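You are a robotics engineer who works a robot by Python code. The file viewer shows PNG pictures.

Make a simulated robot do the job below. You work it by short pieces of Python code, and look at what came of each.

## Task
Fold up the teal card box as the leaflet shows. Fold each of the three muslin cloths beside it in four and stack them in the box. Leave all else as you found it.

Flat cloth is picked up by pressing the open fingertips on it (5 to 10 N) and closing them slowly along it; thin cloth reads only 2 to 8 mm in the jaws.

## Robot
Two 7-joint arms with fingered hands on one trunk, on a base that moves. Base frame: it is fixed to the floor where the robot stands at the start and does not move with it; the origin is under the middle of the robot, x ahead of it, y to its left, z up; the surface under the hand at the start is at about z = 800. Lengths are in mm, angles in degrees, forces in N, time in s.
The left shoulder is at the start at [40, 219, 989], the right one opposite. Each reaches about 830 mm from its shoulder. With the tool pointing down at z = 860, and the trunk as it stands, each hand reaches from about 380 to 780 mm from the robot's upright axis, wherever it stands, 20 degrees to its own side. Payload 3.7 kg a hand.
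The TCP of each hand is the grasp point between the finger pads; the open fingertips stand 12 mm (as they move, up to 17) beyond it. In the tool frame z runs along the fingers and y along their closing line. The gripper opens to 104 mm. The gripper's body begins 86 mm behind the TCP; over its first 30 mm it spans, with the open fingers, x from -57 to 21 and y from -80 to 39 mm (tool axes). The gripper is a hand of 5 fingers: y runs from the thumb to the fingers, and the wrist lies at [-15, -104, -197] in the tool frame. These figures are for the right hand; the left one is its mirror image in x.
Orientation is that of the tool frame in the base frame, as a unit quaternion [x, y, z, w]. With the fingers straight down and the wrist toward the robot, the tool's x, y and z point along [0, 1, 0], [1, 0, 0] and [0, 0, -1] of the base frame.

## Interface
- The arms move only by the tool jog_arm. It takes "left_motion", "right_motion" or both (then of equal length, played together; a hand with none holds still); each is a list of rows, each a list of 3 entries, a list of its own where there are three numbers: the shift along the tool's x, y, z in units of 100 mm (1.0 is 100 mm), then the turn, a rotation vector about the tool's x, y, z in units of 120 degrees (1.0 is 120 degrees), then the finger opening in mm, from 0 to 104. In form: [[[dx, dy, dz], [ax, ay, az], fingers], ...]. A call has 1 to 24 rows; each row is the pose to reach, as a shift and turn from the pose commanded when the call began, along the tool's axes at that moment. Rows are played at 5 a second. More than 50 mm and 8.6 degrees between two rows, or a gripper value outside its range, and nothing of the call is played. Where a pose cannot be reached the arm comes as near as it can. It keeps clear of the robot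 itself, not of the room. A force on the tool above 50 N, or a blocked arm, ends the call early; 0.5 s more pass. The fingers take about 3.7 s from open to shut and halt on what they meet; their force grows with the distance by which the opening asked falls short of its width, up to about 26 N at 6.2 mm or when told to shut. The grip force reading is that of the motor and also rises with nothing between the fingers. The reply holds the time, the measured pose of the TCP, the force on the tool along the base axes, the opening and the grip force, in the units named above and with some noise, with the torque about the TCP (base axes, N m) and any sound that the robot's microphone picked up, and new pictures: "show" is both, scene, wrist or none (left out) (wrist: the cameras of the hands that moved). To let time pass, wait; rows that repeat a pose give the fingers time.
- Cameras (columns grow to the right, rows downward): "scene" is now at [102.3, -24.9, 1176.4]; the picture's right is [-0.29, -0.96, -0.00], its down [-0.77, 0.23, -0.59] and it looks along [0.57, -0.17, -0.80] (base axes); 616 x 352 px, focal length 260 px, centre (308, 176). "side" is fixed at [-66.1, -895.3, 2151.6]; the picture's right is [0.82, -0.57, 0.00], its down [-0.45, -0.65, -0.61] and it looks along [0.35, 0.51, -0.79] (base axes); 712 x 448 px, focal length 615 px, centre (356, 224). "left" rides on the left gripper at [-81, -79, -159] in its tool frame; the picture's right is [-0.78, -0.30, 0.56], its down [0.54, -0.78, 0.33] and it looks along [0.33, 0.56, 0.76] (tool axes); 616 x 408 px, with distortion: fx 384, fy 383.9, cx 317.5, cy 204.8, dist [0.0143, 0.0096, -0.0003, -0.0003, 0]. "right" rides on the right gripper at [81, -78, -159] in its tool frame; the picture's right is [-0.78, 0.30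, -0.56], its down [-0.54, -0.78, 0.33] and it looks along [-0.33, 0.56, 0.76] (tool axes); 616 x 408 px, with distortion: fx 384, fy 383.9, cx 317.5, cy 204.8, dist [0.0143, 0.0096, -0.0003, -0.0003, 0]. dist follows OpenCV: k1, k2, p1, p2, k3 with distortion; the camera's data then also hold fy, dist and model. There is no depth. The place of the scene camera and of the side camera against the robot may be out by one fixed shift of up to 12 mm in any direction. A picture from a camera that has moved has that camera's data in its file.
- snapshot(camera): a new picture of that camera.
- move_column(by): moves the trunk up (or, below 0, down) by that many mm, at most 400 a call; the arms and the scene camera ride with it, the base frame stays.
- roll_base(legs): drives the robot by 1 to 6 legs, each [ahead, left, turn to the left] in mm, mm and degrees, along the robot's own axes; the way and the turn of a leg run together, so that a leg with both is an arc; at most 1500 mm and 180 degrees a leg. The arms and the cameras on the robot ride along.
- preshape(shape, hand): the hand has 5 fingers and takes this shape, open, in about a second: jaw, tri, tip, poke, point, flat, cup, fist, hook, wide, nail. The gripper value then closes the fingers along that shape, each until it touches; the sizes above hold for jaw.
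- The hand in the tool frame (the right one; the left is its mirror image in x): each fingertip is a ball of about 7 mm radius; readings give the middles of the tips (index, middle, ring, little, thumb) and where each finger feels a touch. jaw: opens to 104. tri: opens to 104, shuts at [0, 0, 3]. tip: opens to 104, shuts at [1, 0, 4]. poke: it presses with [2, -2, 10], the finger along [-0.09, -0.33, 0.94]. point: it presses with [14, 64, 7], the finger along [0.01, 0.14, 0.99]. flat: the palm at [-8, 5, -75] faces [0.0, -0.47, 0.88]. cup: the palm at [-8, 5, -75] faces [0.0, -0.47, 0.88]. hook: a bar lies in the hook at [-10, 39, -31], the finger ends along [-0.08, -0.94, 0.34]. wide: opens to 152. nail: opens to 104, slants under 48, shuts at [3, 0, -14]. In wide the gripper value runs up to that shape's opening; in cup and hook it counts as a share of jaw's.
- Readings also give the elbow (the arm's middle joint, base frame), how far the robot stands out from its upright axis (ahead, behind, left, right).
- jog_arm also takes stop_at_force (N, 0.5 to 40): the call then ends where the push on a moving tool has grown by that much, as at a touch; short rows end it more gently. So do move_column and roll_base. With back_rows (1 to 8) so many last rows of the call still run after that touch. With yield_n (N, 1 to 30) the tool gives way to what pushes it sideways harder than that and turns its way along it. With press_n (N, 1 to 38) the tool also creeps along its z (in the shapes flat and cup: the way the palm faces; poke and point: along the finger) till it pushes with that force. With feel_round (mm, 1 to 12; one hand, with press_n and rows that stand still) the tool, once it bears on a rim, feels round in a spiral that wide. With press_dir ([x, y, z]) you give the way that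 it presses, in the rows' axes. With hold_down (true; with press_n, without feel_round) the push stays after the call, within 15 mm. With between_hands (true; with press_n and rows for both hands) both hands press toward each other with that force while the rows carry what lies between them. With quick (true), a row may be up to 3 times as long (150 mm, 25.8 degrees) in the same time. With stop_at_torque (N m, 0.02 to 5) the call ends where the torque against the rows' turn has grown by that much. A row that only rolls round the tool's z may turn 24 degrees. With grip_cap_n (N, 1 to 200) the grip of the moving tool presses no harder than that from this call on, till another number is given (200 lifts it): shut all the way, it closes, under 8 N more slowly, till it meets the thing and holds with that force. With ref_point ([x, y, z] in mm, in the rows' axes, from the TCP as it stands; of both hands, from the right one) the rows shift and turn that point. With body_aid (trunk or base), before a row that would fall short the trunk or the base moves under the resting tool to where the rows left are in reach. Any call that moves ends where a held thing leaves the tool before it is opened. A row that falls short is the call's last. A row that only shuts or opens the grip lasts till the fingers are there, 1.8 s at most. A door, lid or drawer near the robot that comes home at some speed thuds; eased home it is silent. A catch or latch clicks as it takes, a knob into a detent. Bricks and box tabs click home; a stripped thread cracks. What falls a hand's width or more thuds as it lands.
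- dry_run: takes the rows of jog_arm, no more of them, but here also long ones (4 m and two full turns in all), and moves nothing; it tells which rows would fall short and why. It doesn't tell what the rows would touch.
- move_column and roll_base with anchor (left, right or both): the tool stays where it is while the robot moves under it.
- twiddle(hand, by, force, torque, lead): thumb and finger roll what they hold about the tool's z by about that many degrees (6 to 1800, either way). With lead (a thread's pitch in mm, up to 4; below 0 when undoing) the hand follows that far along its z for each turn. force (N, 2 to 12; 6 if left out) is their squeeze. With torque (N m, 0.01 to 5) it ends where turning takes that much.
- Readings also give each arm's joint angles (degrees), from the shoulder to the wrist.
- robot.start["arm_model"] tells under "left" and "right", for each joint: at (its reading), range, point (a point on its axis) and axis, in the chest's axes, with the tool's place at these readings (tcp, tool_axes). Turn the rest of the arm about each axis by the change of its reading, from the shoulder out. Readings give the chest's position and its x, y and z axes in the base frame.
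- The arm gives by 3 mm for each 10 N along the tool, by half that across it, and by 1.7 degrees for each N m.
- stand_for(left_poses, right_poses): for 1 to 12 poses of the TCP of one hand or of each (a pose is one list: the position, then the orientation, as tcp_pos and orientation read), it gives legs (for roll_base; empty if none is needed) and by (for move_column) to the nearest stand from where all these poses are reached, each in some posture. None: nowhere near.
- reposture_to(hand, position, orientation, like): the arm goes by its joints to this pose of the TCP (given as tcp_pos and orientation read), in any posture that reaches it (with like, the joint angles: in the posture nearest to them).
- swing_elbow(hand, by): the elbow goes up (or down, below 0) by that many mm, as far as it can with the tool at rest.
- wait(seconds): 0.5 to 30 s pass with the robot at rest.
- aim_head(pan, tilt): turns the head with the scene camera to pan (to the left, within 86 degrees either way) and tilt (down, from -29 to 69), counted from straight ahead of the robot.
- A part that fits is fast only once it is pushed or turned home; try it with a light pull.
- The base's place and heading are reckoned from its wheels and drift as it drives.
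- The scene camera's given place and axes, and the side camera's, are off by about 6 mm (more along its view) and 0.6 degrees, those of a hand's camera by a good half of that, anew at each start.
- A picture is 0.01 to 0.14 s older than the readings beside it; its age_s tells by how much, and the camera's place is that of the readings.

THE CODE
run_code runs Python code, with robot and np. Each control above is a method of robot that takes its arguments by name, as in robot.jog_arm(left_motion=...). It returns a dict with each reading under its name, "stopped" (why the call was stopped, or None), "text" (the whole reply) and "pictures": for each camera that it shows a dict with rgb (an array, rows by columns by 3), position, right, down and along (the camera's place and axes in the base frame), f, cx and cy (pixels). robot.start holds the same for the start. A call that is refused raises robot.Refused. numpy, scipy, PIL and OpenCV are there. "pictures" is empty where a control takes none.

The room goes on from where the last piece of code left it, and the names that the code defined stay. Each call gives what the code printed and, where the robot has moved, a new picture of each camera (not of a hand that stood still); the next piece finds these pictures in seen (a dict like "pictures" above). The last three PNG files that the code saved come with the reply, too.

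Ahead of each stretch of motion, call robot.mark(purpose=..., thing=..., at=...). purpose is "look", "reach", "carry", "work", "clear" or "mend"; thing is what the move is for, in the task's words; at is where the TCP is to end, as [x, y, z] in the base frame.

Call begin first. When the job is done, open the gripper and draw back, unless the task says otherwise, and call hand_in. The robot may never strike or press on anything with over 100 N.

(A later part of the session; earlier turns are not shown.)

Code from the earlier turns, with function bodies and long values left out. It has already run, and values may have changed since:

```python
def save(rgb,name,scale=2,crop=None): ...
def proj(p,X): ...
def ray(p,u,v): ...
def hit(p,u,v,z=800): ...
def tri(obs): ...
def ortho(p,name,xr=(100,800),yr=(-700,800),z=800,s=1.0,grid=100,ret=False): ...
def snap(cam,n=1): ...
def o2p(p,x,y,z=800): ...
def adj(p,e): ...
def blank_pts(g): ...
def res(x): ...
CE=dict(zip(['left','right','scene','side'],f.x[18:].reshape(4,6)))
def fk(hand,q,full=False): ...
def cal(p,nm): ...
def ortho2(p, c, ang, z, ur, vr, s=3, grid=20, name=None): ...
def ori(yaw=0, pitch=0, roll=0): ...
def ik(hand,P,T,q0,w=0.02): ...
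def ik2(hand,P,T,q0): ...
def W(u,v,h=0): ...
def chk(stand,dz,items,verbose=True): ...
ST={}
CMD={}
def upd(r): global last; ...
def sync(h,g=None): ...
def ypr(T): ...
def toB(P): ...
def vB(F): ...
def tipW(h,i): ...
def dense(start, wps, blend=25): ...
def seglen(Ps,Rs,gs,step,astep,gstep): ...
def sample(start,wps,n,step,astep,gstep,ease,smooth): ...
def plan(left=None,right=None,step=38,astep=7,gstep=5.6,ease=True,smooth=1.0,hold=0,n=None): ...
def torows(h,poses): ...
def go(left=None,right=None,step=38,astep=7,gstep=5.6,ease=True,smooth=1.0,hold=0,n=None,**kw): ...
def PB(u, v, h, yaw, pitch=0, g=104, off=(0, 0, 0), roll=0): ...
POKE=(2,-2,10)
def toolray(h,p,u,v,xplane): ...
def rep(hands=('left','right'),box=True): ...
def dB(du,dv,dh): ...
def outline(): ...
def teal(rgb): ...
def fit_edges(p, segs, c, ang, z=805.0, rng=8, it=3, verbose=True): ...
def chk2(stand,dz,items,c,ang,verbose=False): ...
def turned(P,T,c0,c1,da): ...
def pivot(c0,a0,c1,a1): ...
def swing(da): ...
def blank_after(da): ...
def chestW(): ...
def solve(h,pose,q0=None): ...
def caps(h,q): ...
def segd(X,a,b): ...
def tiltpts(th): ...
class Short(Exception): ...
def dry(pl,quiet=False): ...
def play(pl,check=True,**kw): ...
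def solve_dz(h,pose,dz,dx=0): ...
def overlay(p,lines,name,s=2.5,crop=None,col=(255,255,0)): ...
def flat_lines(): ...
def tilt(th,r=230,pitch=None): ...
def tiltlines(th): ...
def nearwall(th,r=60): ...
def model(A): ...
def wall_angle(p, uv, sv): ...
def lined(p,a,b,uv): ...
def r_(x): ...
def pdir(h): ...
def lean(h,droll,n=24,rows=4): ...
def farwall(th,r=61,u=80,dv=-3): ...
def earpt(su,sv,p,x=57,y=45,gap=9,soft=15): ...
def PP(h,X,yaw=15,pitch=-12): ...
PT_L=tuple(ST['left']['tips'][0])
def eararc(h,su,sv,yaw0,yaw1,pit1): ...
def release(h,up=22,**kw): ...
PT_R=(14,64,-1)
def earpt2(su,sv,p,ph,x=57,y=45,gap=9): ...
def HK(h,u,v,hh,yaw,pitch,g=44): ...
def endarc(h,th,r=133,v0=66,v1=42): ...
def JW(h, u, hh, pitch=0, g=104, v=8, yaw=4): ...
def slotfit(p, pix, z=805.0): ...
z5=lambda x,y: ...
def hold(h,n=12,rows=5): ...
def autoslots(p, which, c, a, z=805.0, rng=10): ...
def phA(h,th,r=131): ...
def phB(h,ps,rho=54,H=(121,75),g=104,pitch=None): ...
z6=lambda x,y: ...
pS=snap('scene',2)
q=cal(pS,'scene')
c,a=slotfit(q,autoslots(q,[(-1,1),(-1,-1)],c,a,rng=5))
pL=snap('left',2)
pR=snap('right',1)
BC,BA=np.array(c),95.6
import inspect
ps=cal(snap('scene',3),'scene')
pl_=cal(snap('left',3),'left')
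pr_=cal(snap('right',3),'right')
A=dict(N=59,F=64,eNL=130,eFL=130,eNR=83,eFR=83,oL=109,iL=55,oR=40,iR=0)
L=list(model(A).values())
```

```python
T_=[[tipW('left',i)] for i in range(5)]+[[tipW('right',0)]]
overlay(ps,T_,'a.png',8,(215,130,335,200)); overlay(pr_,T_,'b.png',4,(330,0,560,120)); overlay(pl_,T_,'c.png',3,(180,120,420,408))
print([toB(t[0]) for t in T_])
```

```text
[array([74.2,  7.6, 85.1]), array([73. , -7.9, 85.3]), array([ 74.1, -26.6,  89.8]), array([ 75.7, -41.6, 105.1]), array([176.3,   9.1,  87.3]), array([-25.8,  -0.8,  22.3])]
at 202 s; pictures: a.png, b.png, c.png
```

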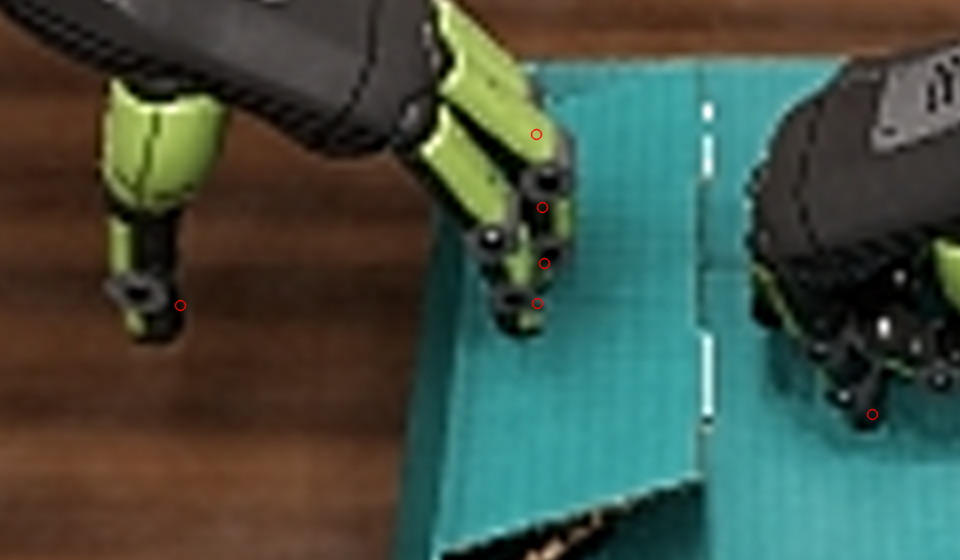

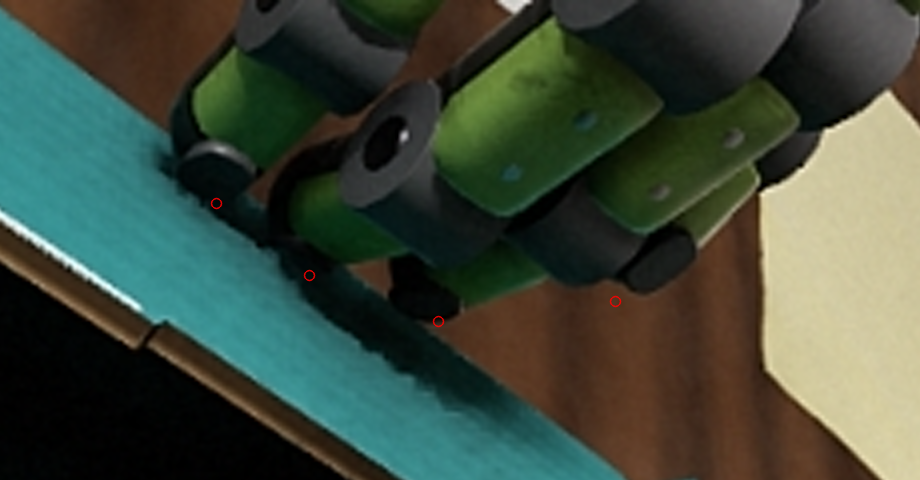

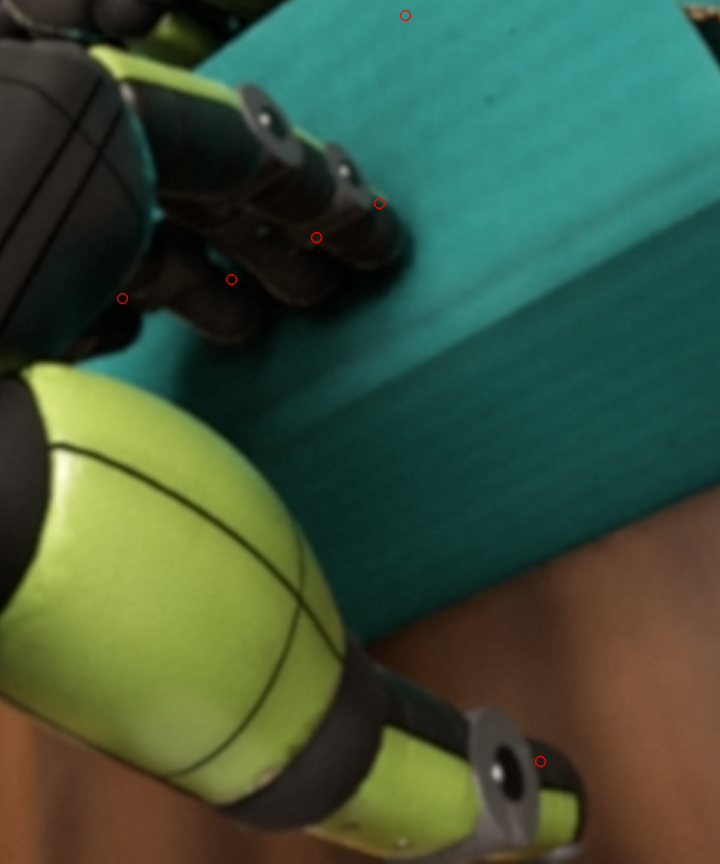

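```python
pl0=snap('left',3); pr0=snap('right',3)
f8=lambda x,y:(215+x/8-0.44,130+y/8-0.44); f4=lambda x,y:(330+x/4-.37,y/4-.37)
for q in (pr_,pr0):
    X=tri([(ps,*f8(521,314)),(q,*f4(215,160))]); print(X, toB(X[0]) if isinstance(X,tuple) else toB(X))
A.update(oL=107,iL=52)
L=list(model(A).values())+T_
overlay(pl0,L,'b.png',2); overlay(pr0,L,'c.png',2); overlay(ps,L,'a.png',5,(170,80,450,240))
print(CE)
```

```text
(array([225.2,  59.8, 890.8]), [np.float64(0.6), np.float64(0.6)]) [79.7  9.9 85.8]
(array([224.1,  59.6, 891.2]), [np.float64(0.0), np.float64(0.0)]) [79.6 11.  86.2]
{'left': array([-0.3,  4.4, -0.4, -0.3,  0.1,  0.3]), 'right': array([ 1.3, -0.7,  3.4, -0. ,  0.1, -0. ]), 'scene': array([ 3.2, -7.4, -4.4, -0. ,  0. ,  0.2]), 'side': array([-0.9, -1.6, -0.6,  0.1, -0.1,  0. ])}
at 202 s; pictures: b.png, c.png, a.png
```

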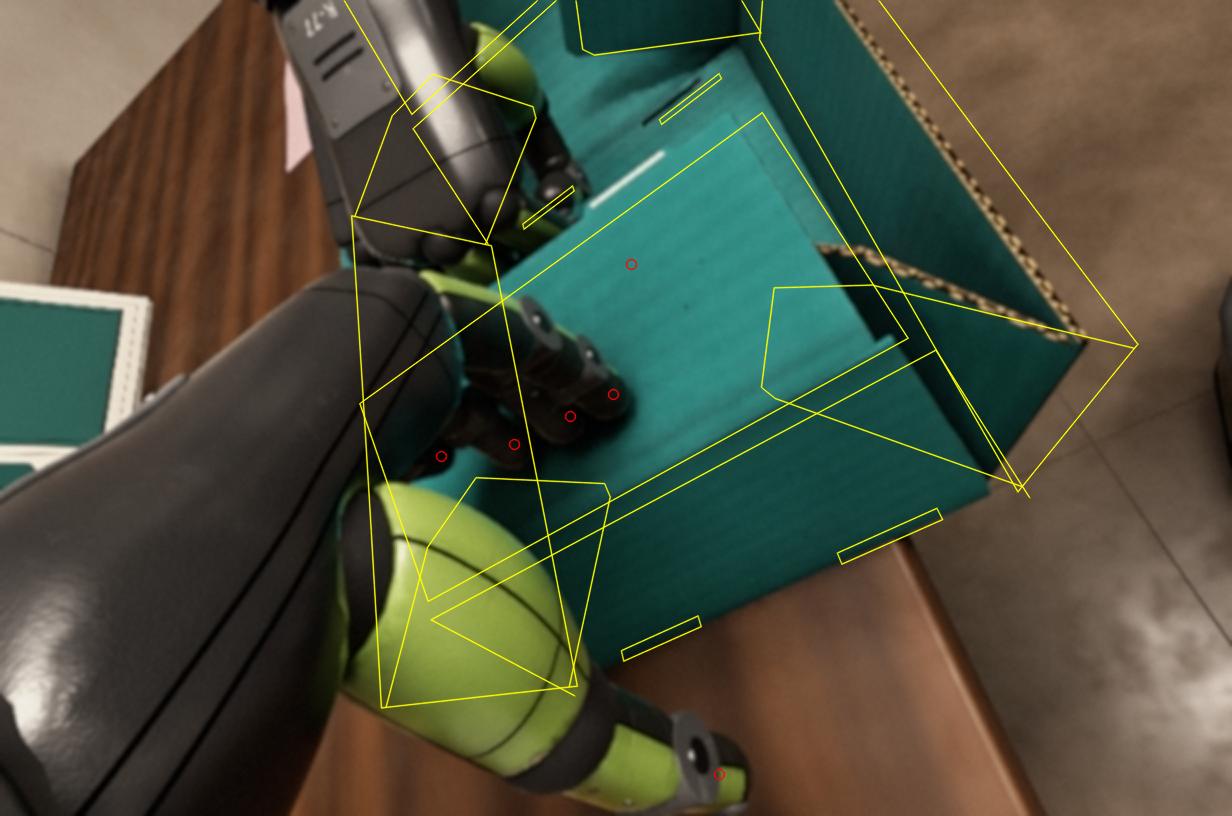

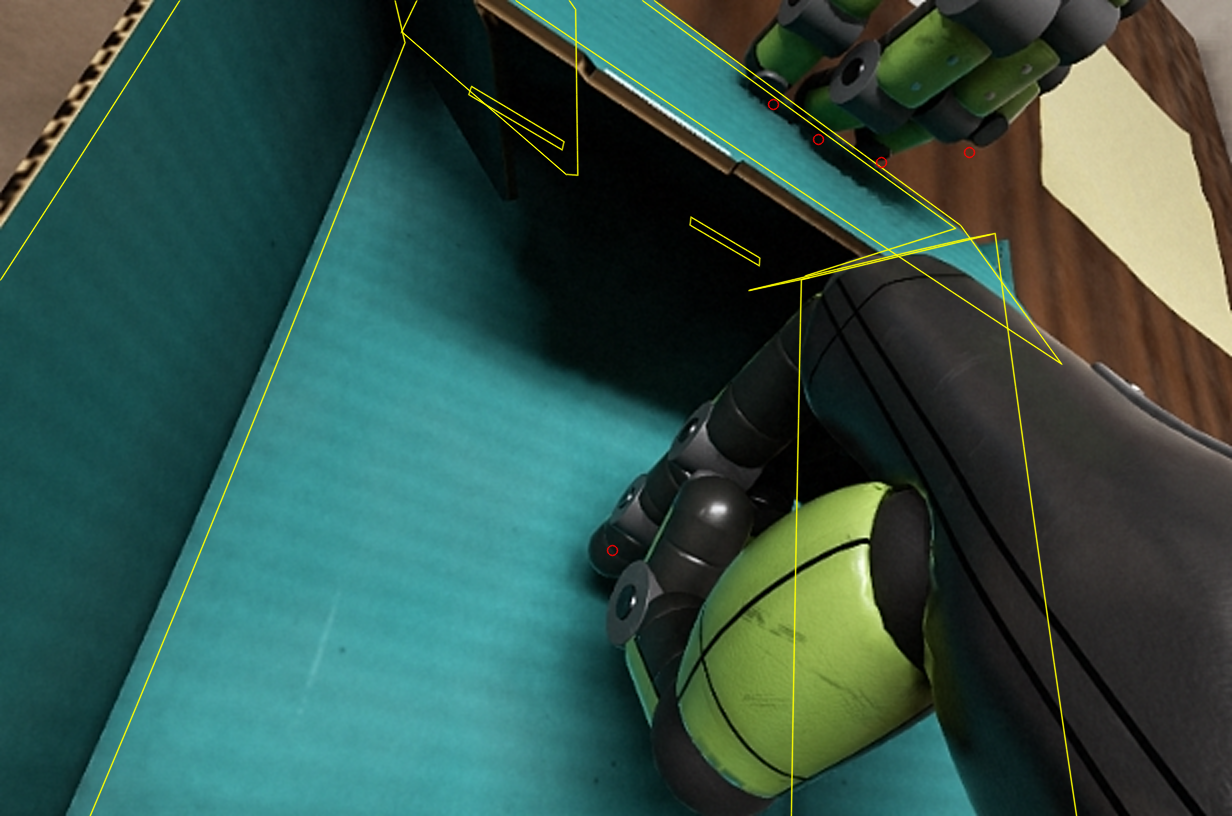

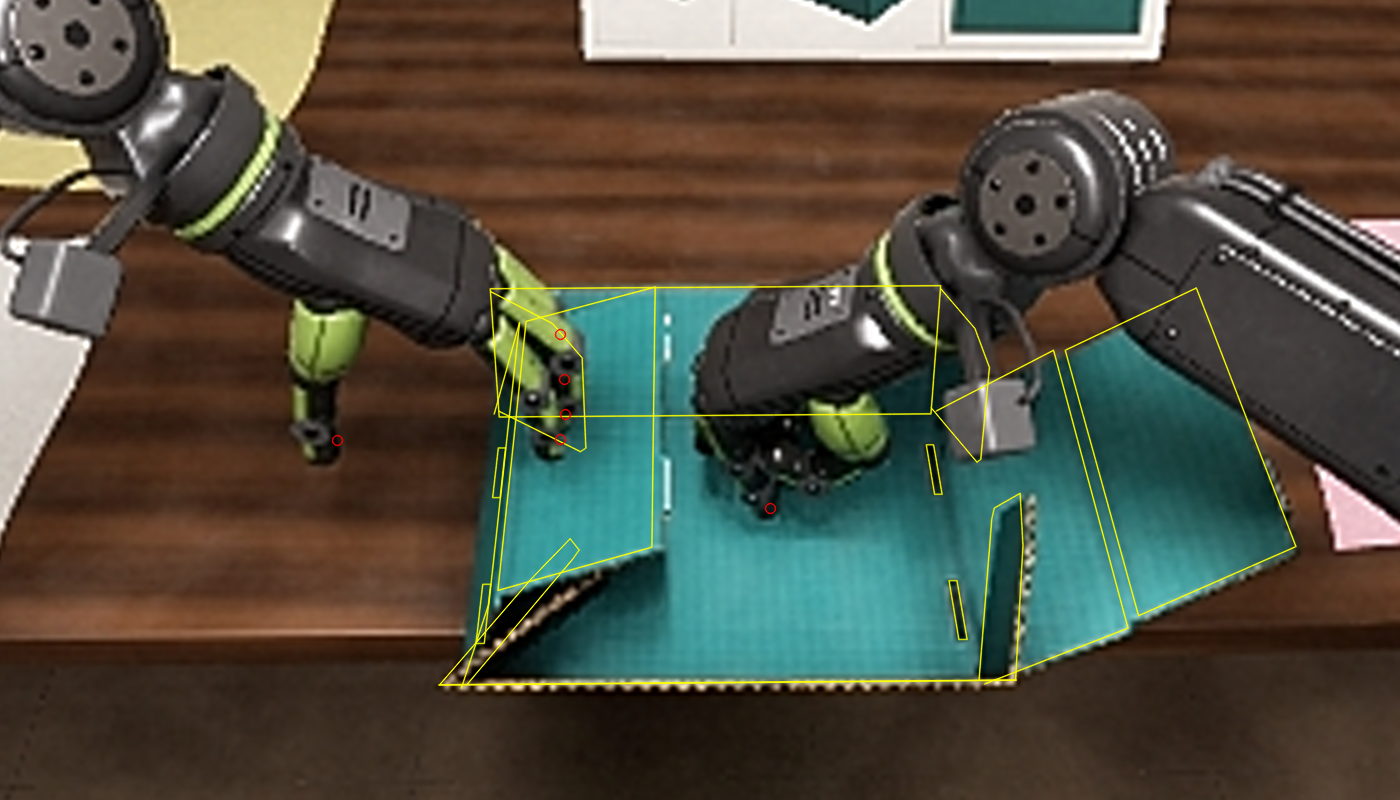

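```python
def RP(u,v,h,yaw=-12.5,pitch=0): return PB(u,v,h-1.5,yaw,pitch,0,POKE)
U_=dB(1,0,0) if len(inspect.signature(dB).parameters)==3 else dB([1,0,0]); print(U_)
P,T,g=CMD['left']
Lw=[(P+U_*12+[0,0,1.5],T,g),(P+U_*24+[0,0,0.5],T,g)]
Rw=[RP(-24,10,60),RP(-14,70,82),RP(-4,128,80),RP(0,140,53)]
pl=plan(left=Lw,right=Rw,step=32,smooth=12)
print(len(pl['left']),dry(pl))
for p in pl['right']: print(toB(p[0]+p[1]@np.array(POKE)))
print(chk2 and solve('right',Rw[-1]))
```

```text
[-0.1  1.   0. ]
dry: every row is in reach
25 True
[-29.1   0.7  18.1]
[-28.8   1.2  20.3]
[-28.5   1.7  22.4]
[-28.3   2.2  24.6]
[-28.    2.7  26.8]
[-27.7   3.2  29. ]
[-27.4   3.7  31.2]
[-27.2   4.2  33.3]
[-26.9   4.7  35.5]
[-26.6   5.3  37.7]
[-25.3  12.1  41.8]
[-23.4  22.8  44.2]
[-22.2  27.4  44.2]
[-21.8  28.7  46.3]
[-21.3  30.7  48.6]
[-20.7  33.6  51.1]
[-20.   36.5  53.7]
[-19.3  39.6  56.3]
[-18.2  44.9  59.4]
[-17.   51.6  62.4]
[-15.1  61.8  65.9]
[-12.   79.5  70.1]
[ -7.  108.   73.6]
[ -2.1 133.7  65.4]
[  0.  140.   51.5]
(array([ 56.4,  35.5, -64.7, 116.5,  71.1, -68.1,  -6.2]), np.float64(0.00279430499656447))
at 202 s; pictures: scene, side
```

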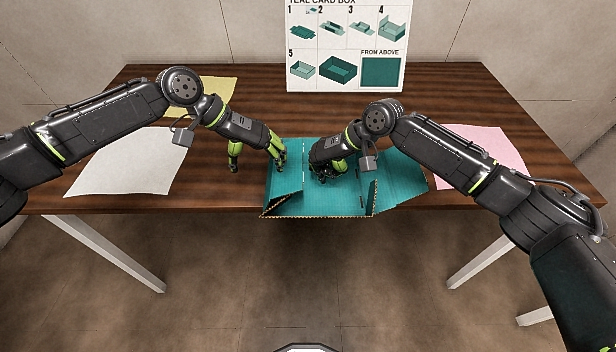

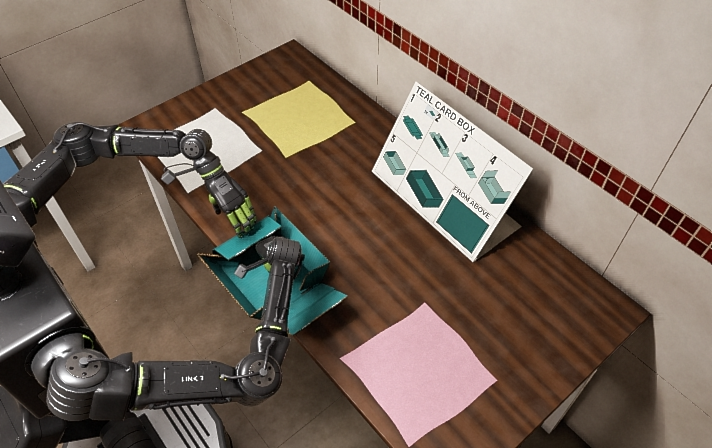

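```python
print(CMD['right'][2])
def RP(u,v,h,yaw=-12.5,pitch=0): return PB(u,v,h-1.5,yaw,pitch,CMD['right'][2],POKE)
Rw=[RP(-24,10,60),RP(-14,70,84),RP(-4,132,82),RP(0,141,53)]
pl=plan(left=Lw,right=Rw,step=30,smooth=8)
for p in pl['right']: print(toB(p[0]+p[1]@np.array(POKE)))
robot.mark(purpose='work',thing='teal card box: left end wall and near long wall',at=[float(x) for x in Rw[-1][0]])
play(pl); rep()
ps=cal(snap('scene',3),'scene')
A.update(oL=89,iL=80)
overlay(ps,list(model(A).values()),'a.png',5,(170,80,450,260)); save(ps['rgb'],'b.png',5,(170,80,450,260))
```

```text
104
[-27.2   4.2  33.3]
[-23.3  20.2  52.4]
[-19.   44.5  62.1]
[-14.7  67.6  62.9]
[-10.5  89.4  73.2]
[ -6.1 115.5  74.8]
[ -1.9 136.8  65. ]
[  0.  141.   51.5]
t 204.1 | stopped:  | left_touch: [[-10.3, 55.2, 10.8], -, -, -, -]
 L P[222.6 129.1 893.6] ypr[-79.9  -0.1  -0.1] g88.9 gf0.1 | box: idx[98.2  9.1 83.7] th[201.1   9.2  86.6] F[0.8 0.3 1.4]
 R P[104.7 -30.8 867.2] ypr[83.2 -0.1  0.2] g0.0 gf0.0 | box: idx[  3.1 141.7  59.3] th[ -0.5 145.6 103.5] F[-0.5 -0.3  0.2]
at 204 s; pictures: scene, right, left, side, a.png, b.png
```

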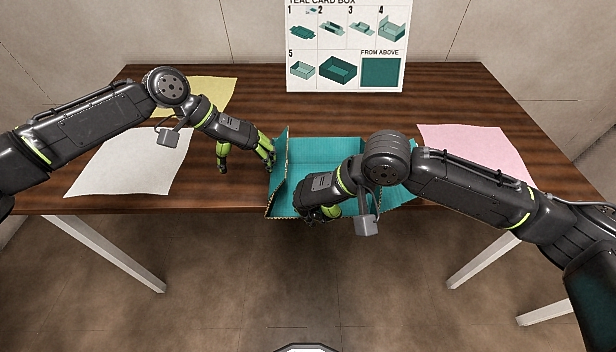

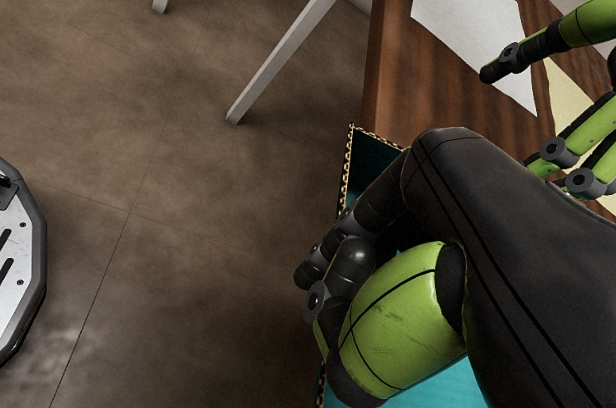

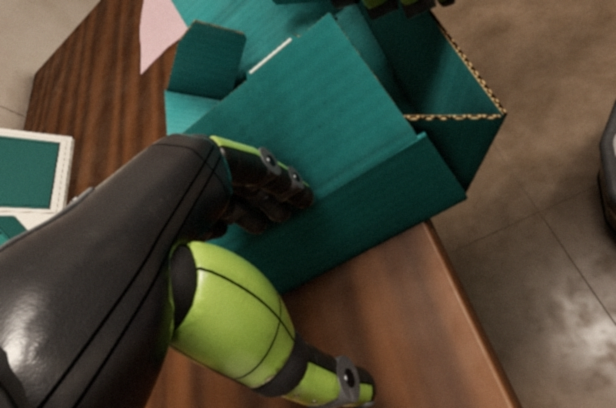

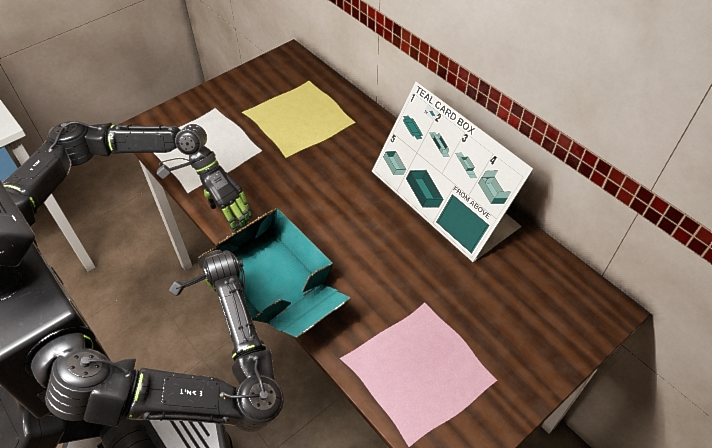

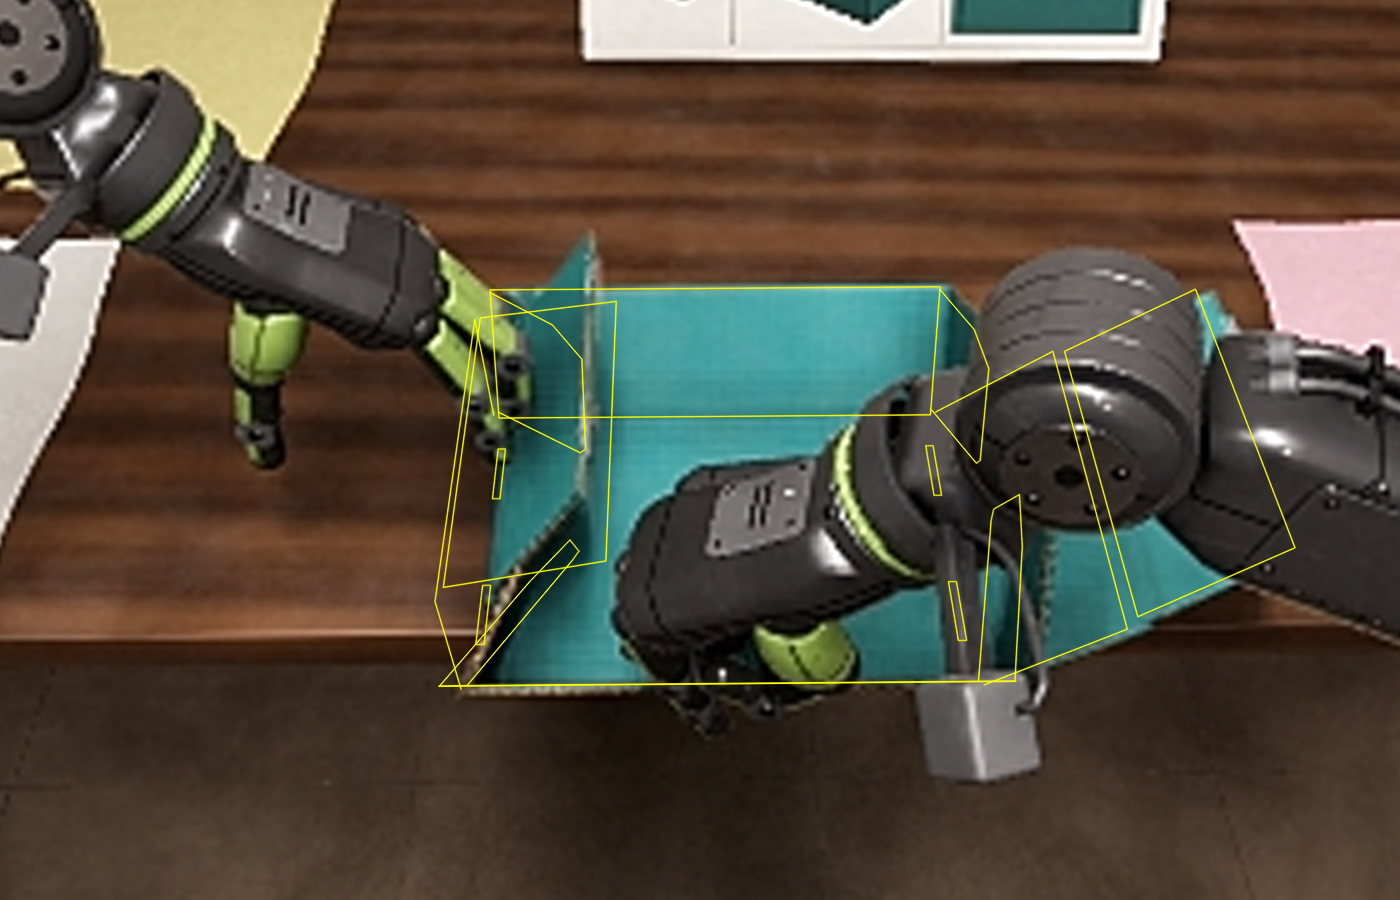

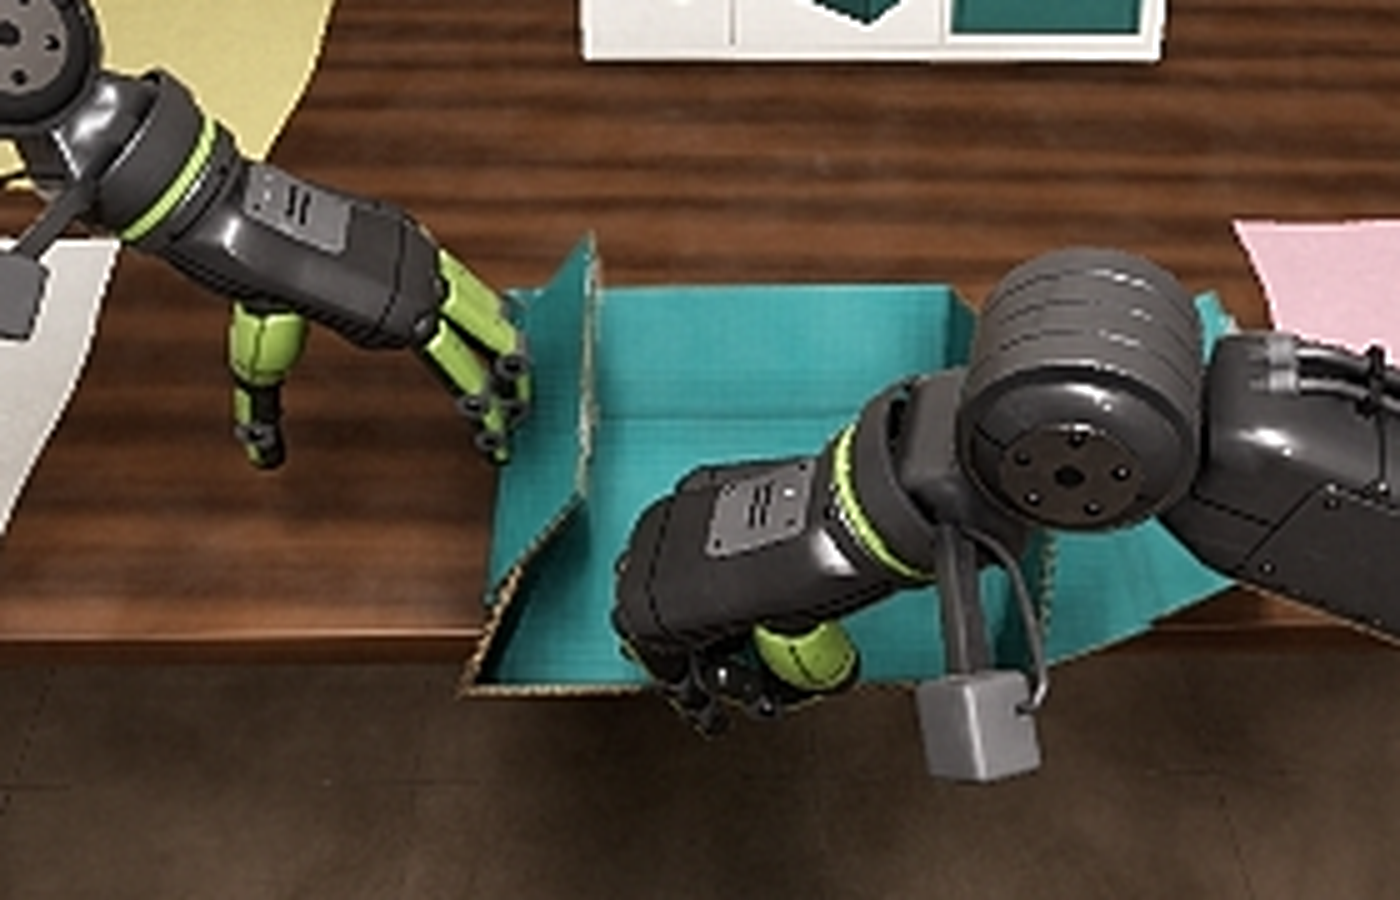

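```python
pl0=snap('left',3); pr0=snap('right',3); pd=cal(snap('side',3),'side')
save(pl0['rgb'],'b.png',2); save(pd['rgb'],'c.png',7,(185,180,365,345))
```

```text
at 205 s; pictures: b.png, c.png
```

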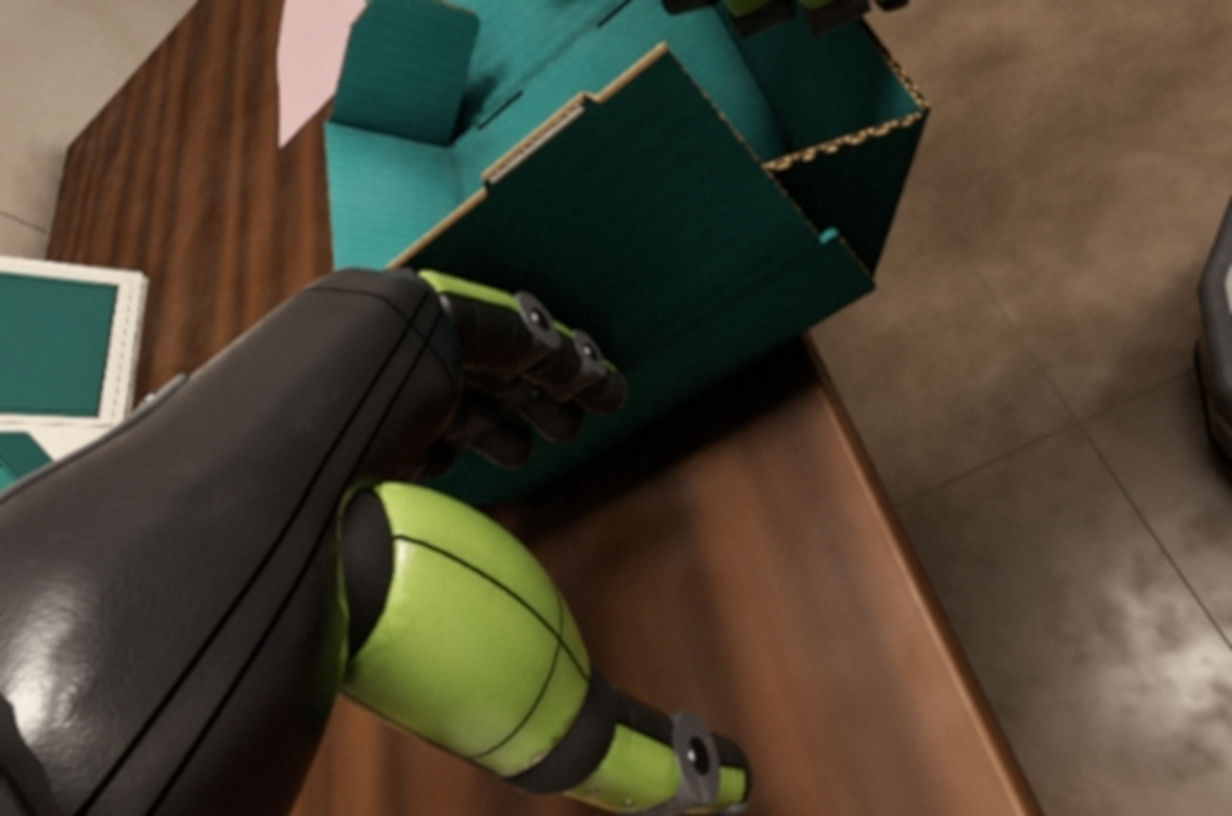

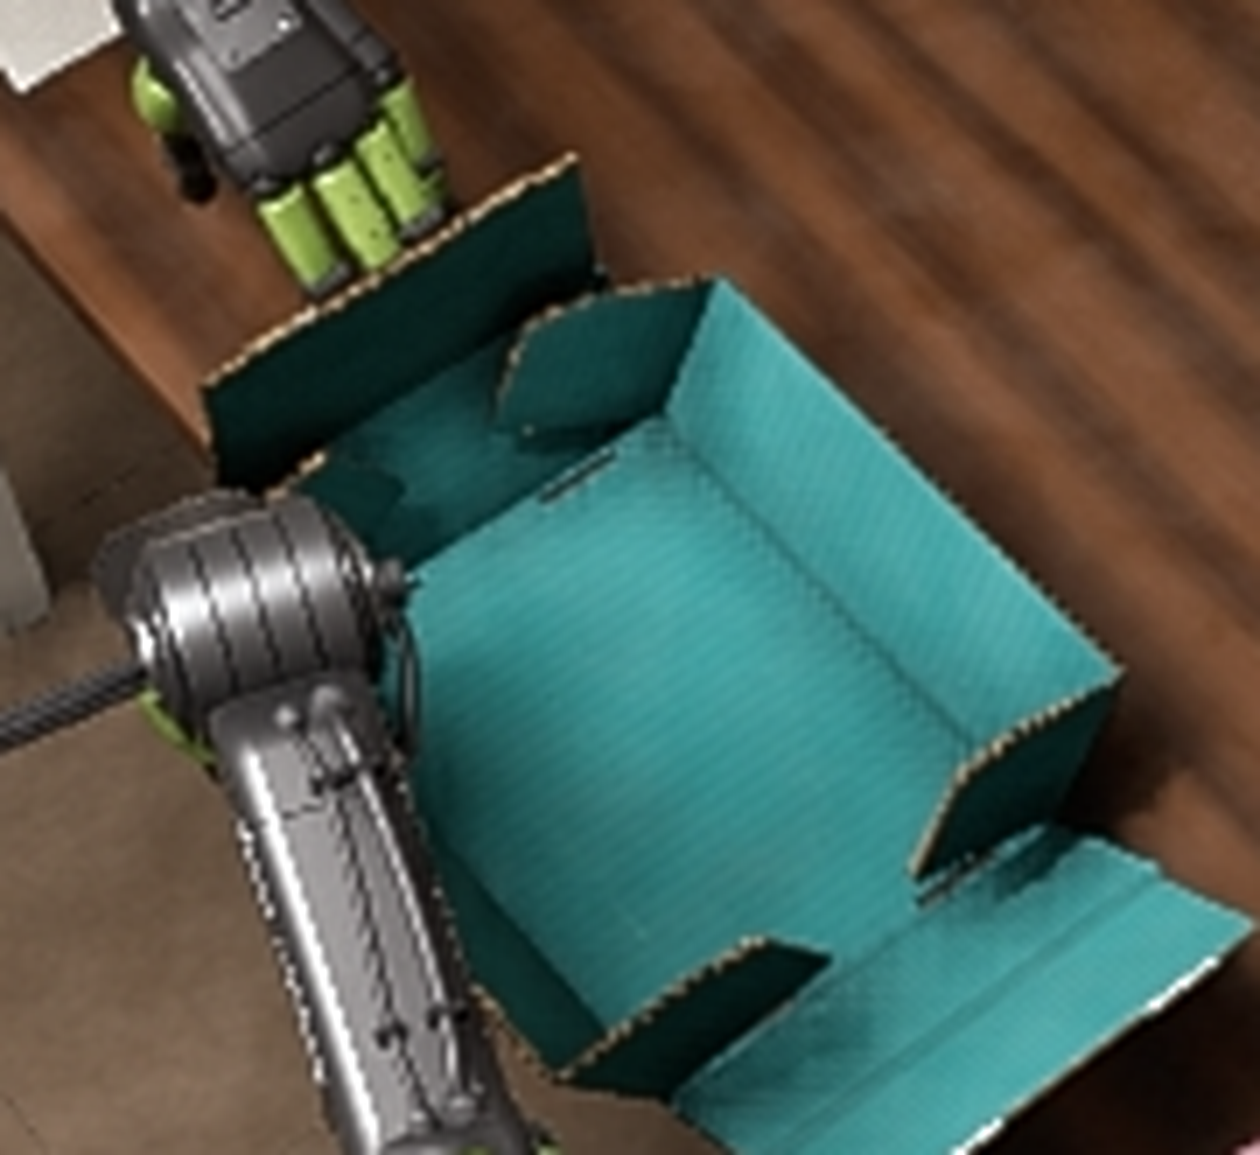

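```python
ps=cal(snap('scene',3),'scene'); save(ps['rgb'],'a.png',5,(200,80,480,260)); save(pr0['rgb'],'b.png',2)
pd=cal(snap('side',3),'side'); save(pd['rgb'],'c.png',5,(170,160,420,380))
```

```text
at 205 s; pictures: a.png, b.png, c.png
```

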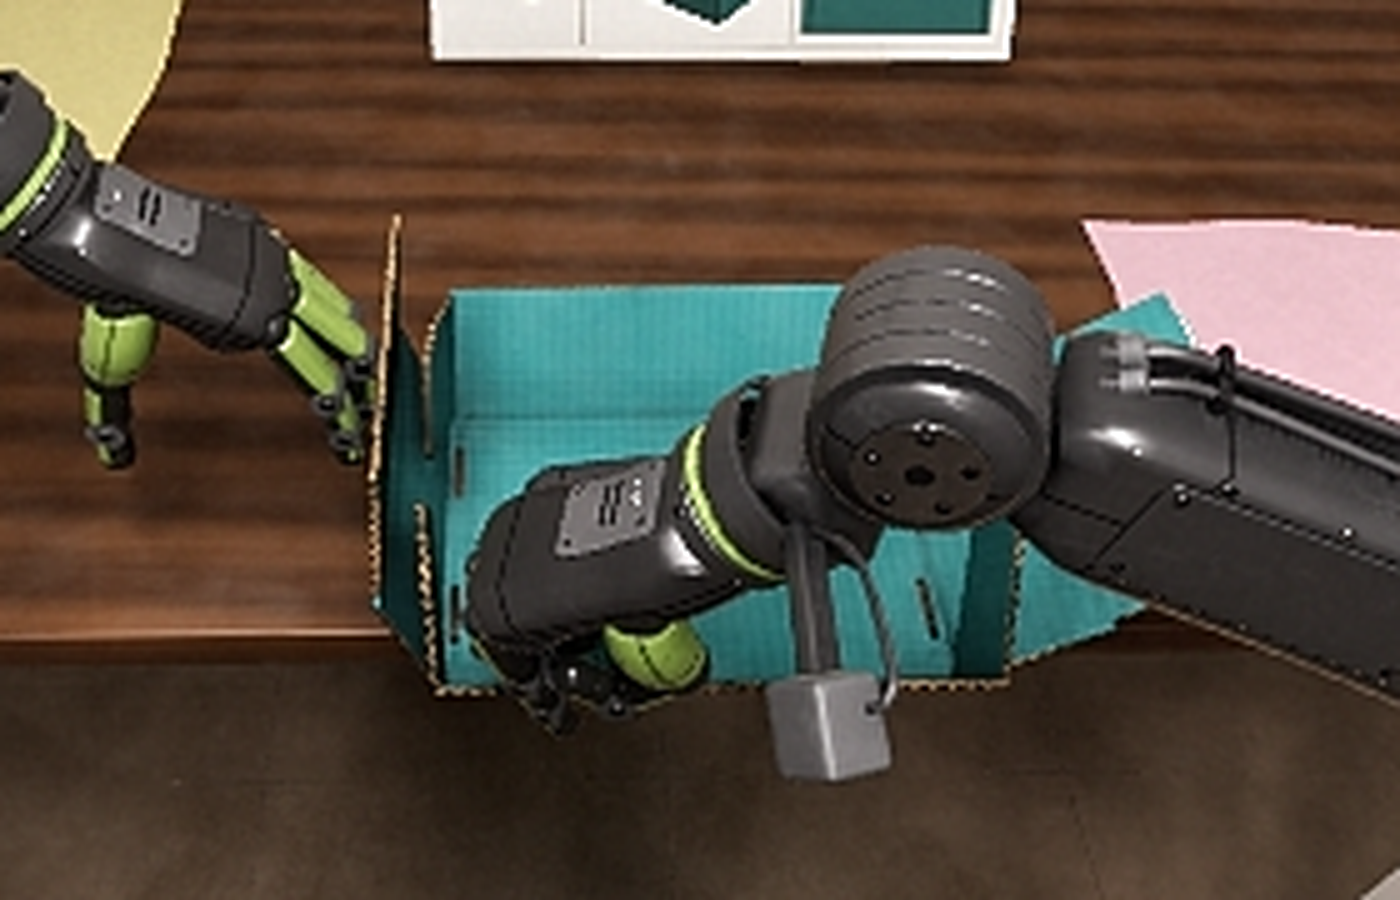

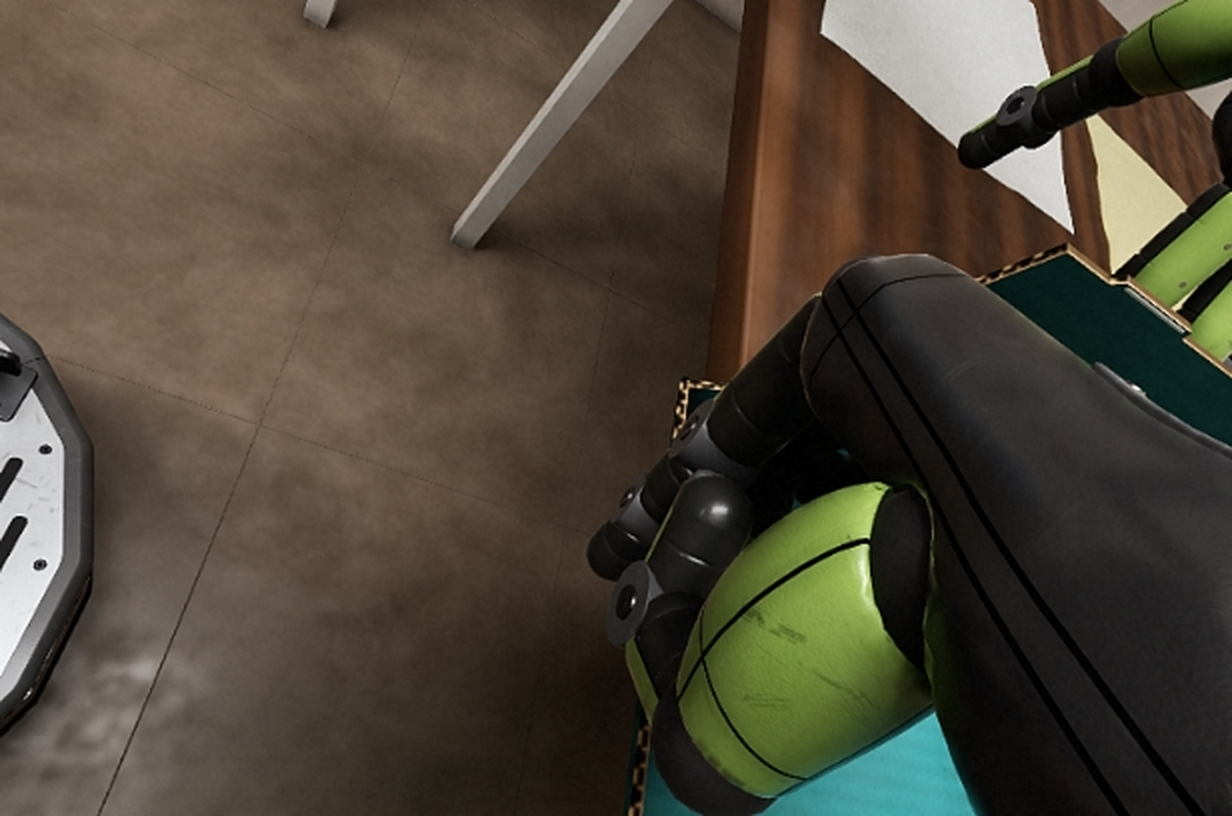

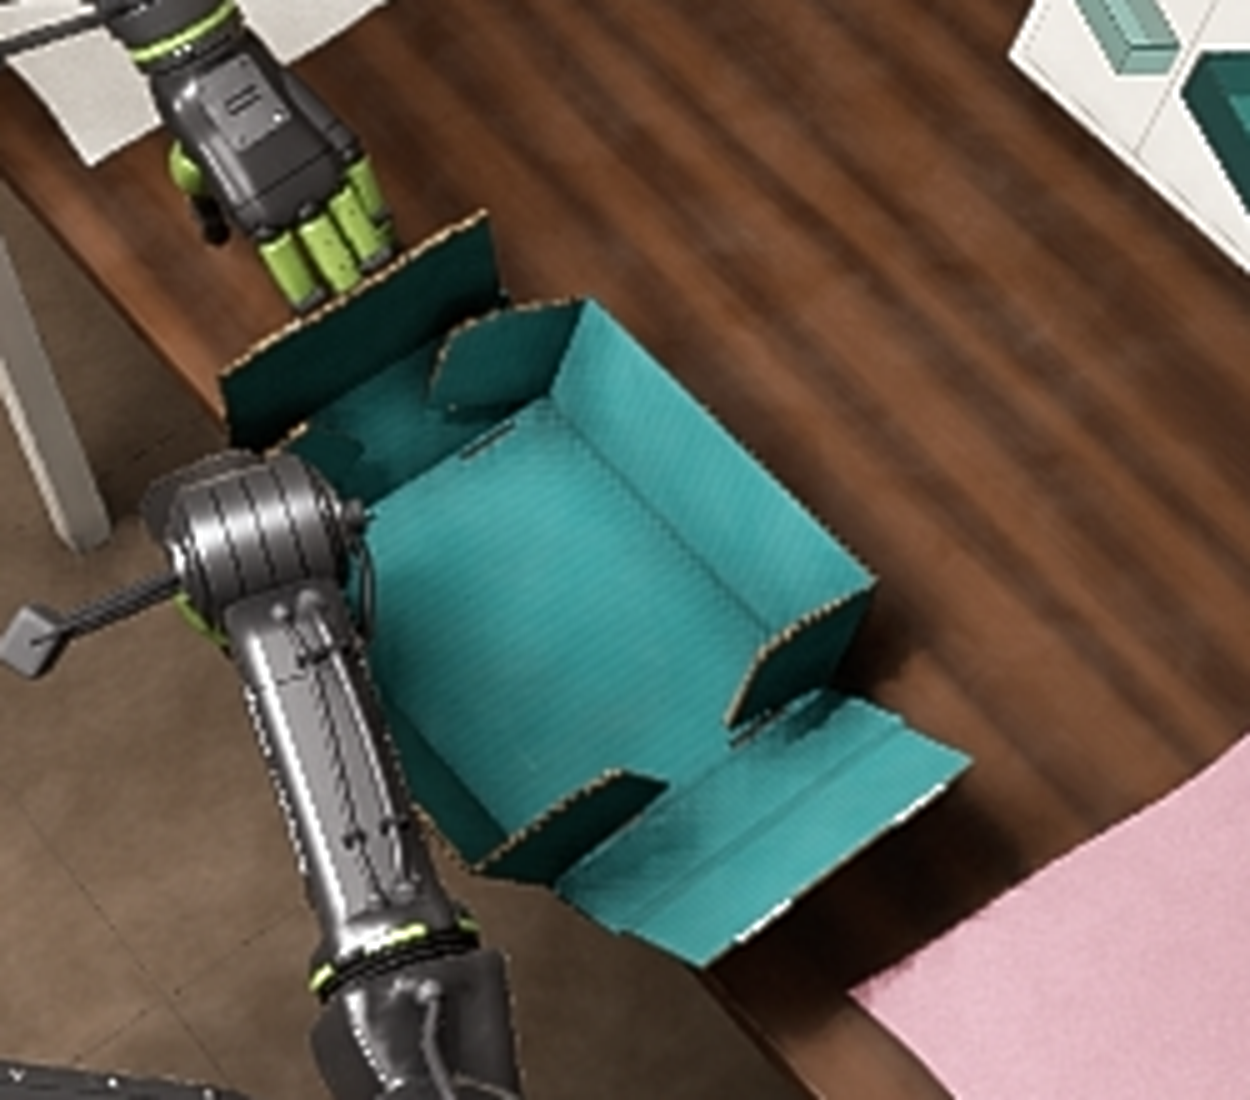

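```python
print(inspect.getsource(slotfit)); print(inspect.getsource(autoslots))
c0=W(-57,0)[:2]
S=autoslots(ps,[(1,1),(1,-1),(-1,1)],c0,BA,10); print(S)
c,a=slotfit(ps,S); print(c,a)
```

```text
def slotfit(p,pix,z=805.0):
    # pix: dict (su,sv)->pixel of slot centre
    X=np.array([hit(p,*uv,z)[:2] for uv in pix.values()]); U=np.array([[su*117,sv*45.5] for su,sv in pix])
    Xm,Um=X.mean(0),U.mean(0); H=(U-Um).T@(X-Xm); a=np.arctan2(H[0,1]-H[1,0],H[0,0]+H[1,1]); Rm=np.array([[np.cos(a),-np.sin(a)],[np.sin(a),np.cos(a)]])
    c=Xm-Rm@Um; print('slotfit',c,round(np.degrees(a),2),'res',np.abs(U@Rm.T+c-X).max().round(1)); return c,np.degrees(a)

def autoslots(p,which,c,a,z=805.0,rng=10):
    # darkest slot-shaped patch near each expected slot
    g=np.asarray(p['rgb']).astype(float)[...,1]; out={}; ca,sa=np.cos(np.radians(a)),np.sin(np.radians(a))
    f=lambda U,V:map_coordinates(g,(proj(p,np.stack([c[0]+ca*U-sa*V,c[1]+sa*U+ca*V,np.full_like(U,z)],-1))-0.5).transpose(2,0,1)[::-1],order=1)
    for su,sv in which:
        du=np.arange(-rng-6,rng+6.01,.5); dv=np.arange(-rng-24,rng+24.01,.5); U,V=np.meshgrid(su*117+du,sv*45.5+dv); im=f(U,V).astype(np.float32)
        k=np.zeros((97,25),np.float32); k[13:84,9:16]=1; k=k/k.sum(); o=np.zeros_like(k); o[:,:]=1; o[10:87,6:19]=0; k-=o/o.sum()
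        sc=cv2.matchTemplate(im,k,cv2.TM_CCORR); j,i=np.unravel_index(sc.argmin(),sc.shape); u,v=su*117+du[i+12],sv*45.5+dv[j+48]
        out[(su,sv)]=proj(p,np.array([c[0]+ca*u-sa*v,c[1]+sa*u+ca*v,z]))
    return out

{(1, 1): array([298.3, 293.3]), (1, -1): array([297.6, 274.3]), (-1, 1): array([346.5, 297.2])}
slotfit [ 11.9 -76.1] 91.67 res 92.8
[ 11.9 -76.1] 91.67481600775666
at 205 s; pictures: none, as the robot has not moved
```

```python
S=autoslots(ps,[(1,1),(1,-1),(-1,1)],c0,BA,rng=10); print(S)
c,a=slotfit(ps,S); BC=np.array(c); BA=a
A=dict(N=59,F=64,eNL=88,eFL=88,eNR=83,eFR=83,oL=68,iL=30,oR=40,iR=0)
L=list(model(A).values())
overlay(ps,L,'a.png',5,(200,80,480,260)); overlay(pd,L,'c.png',5,(170,160,420,380)); overlay(pl0,L,'b.png',2)
upd(robot.wait(seconds=0.5)) if False else None
print(toB(tipW('left',0)),toB(tipW('left',4)),toB(tipW('right',0)))
```

```text
{(1, 1): array([287.4, 199.3]), (1, -1): array([292. , 174.4]), (-1, 1): array([385.5, 201.6])}
slotfit [251.  -75.4] 94.28 res 5.8
[155.3  15.2  83.7] [258.1  17.8  86.6] [ 57.1 145.6  59.3]
at 205 s; pictures: a.png, c.png, b.png
```

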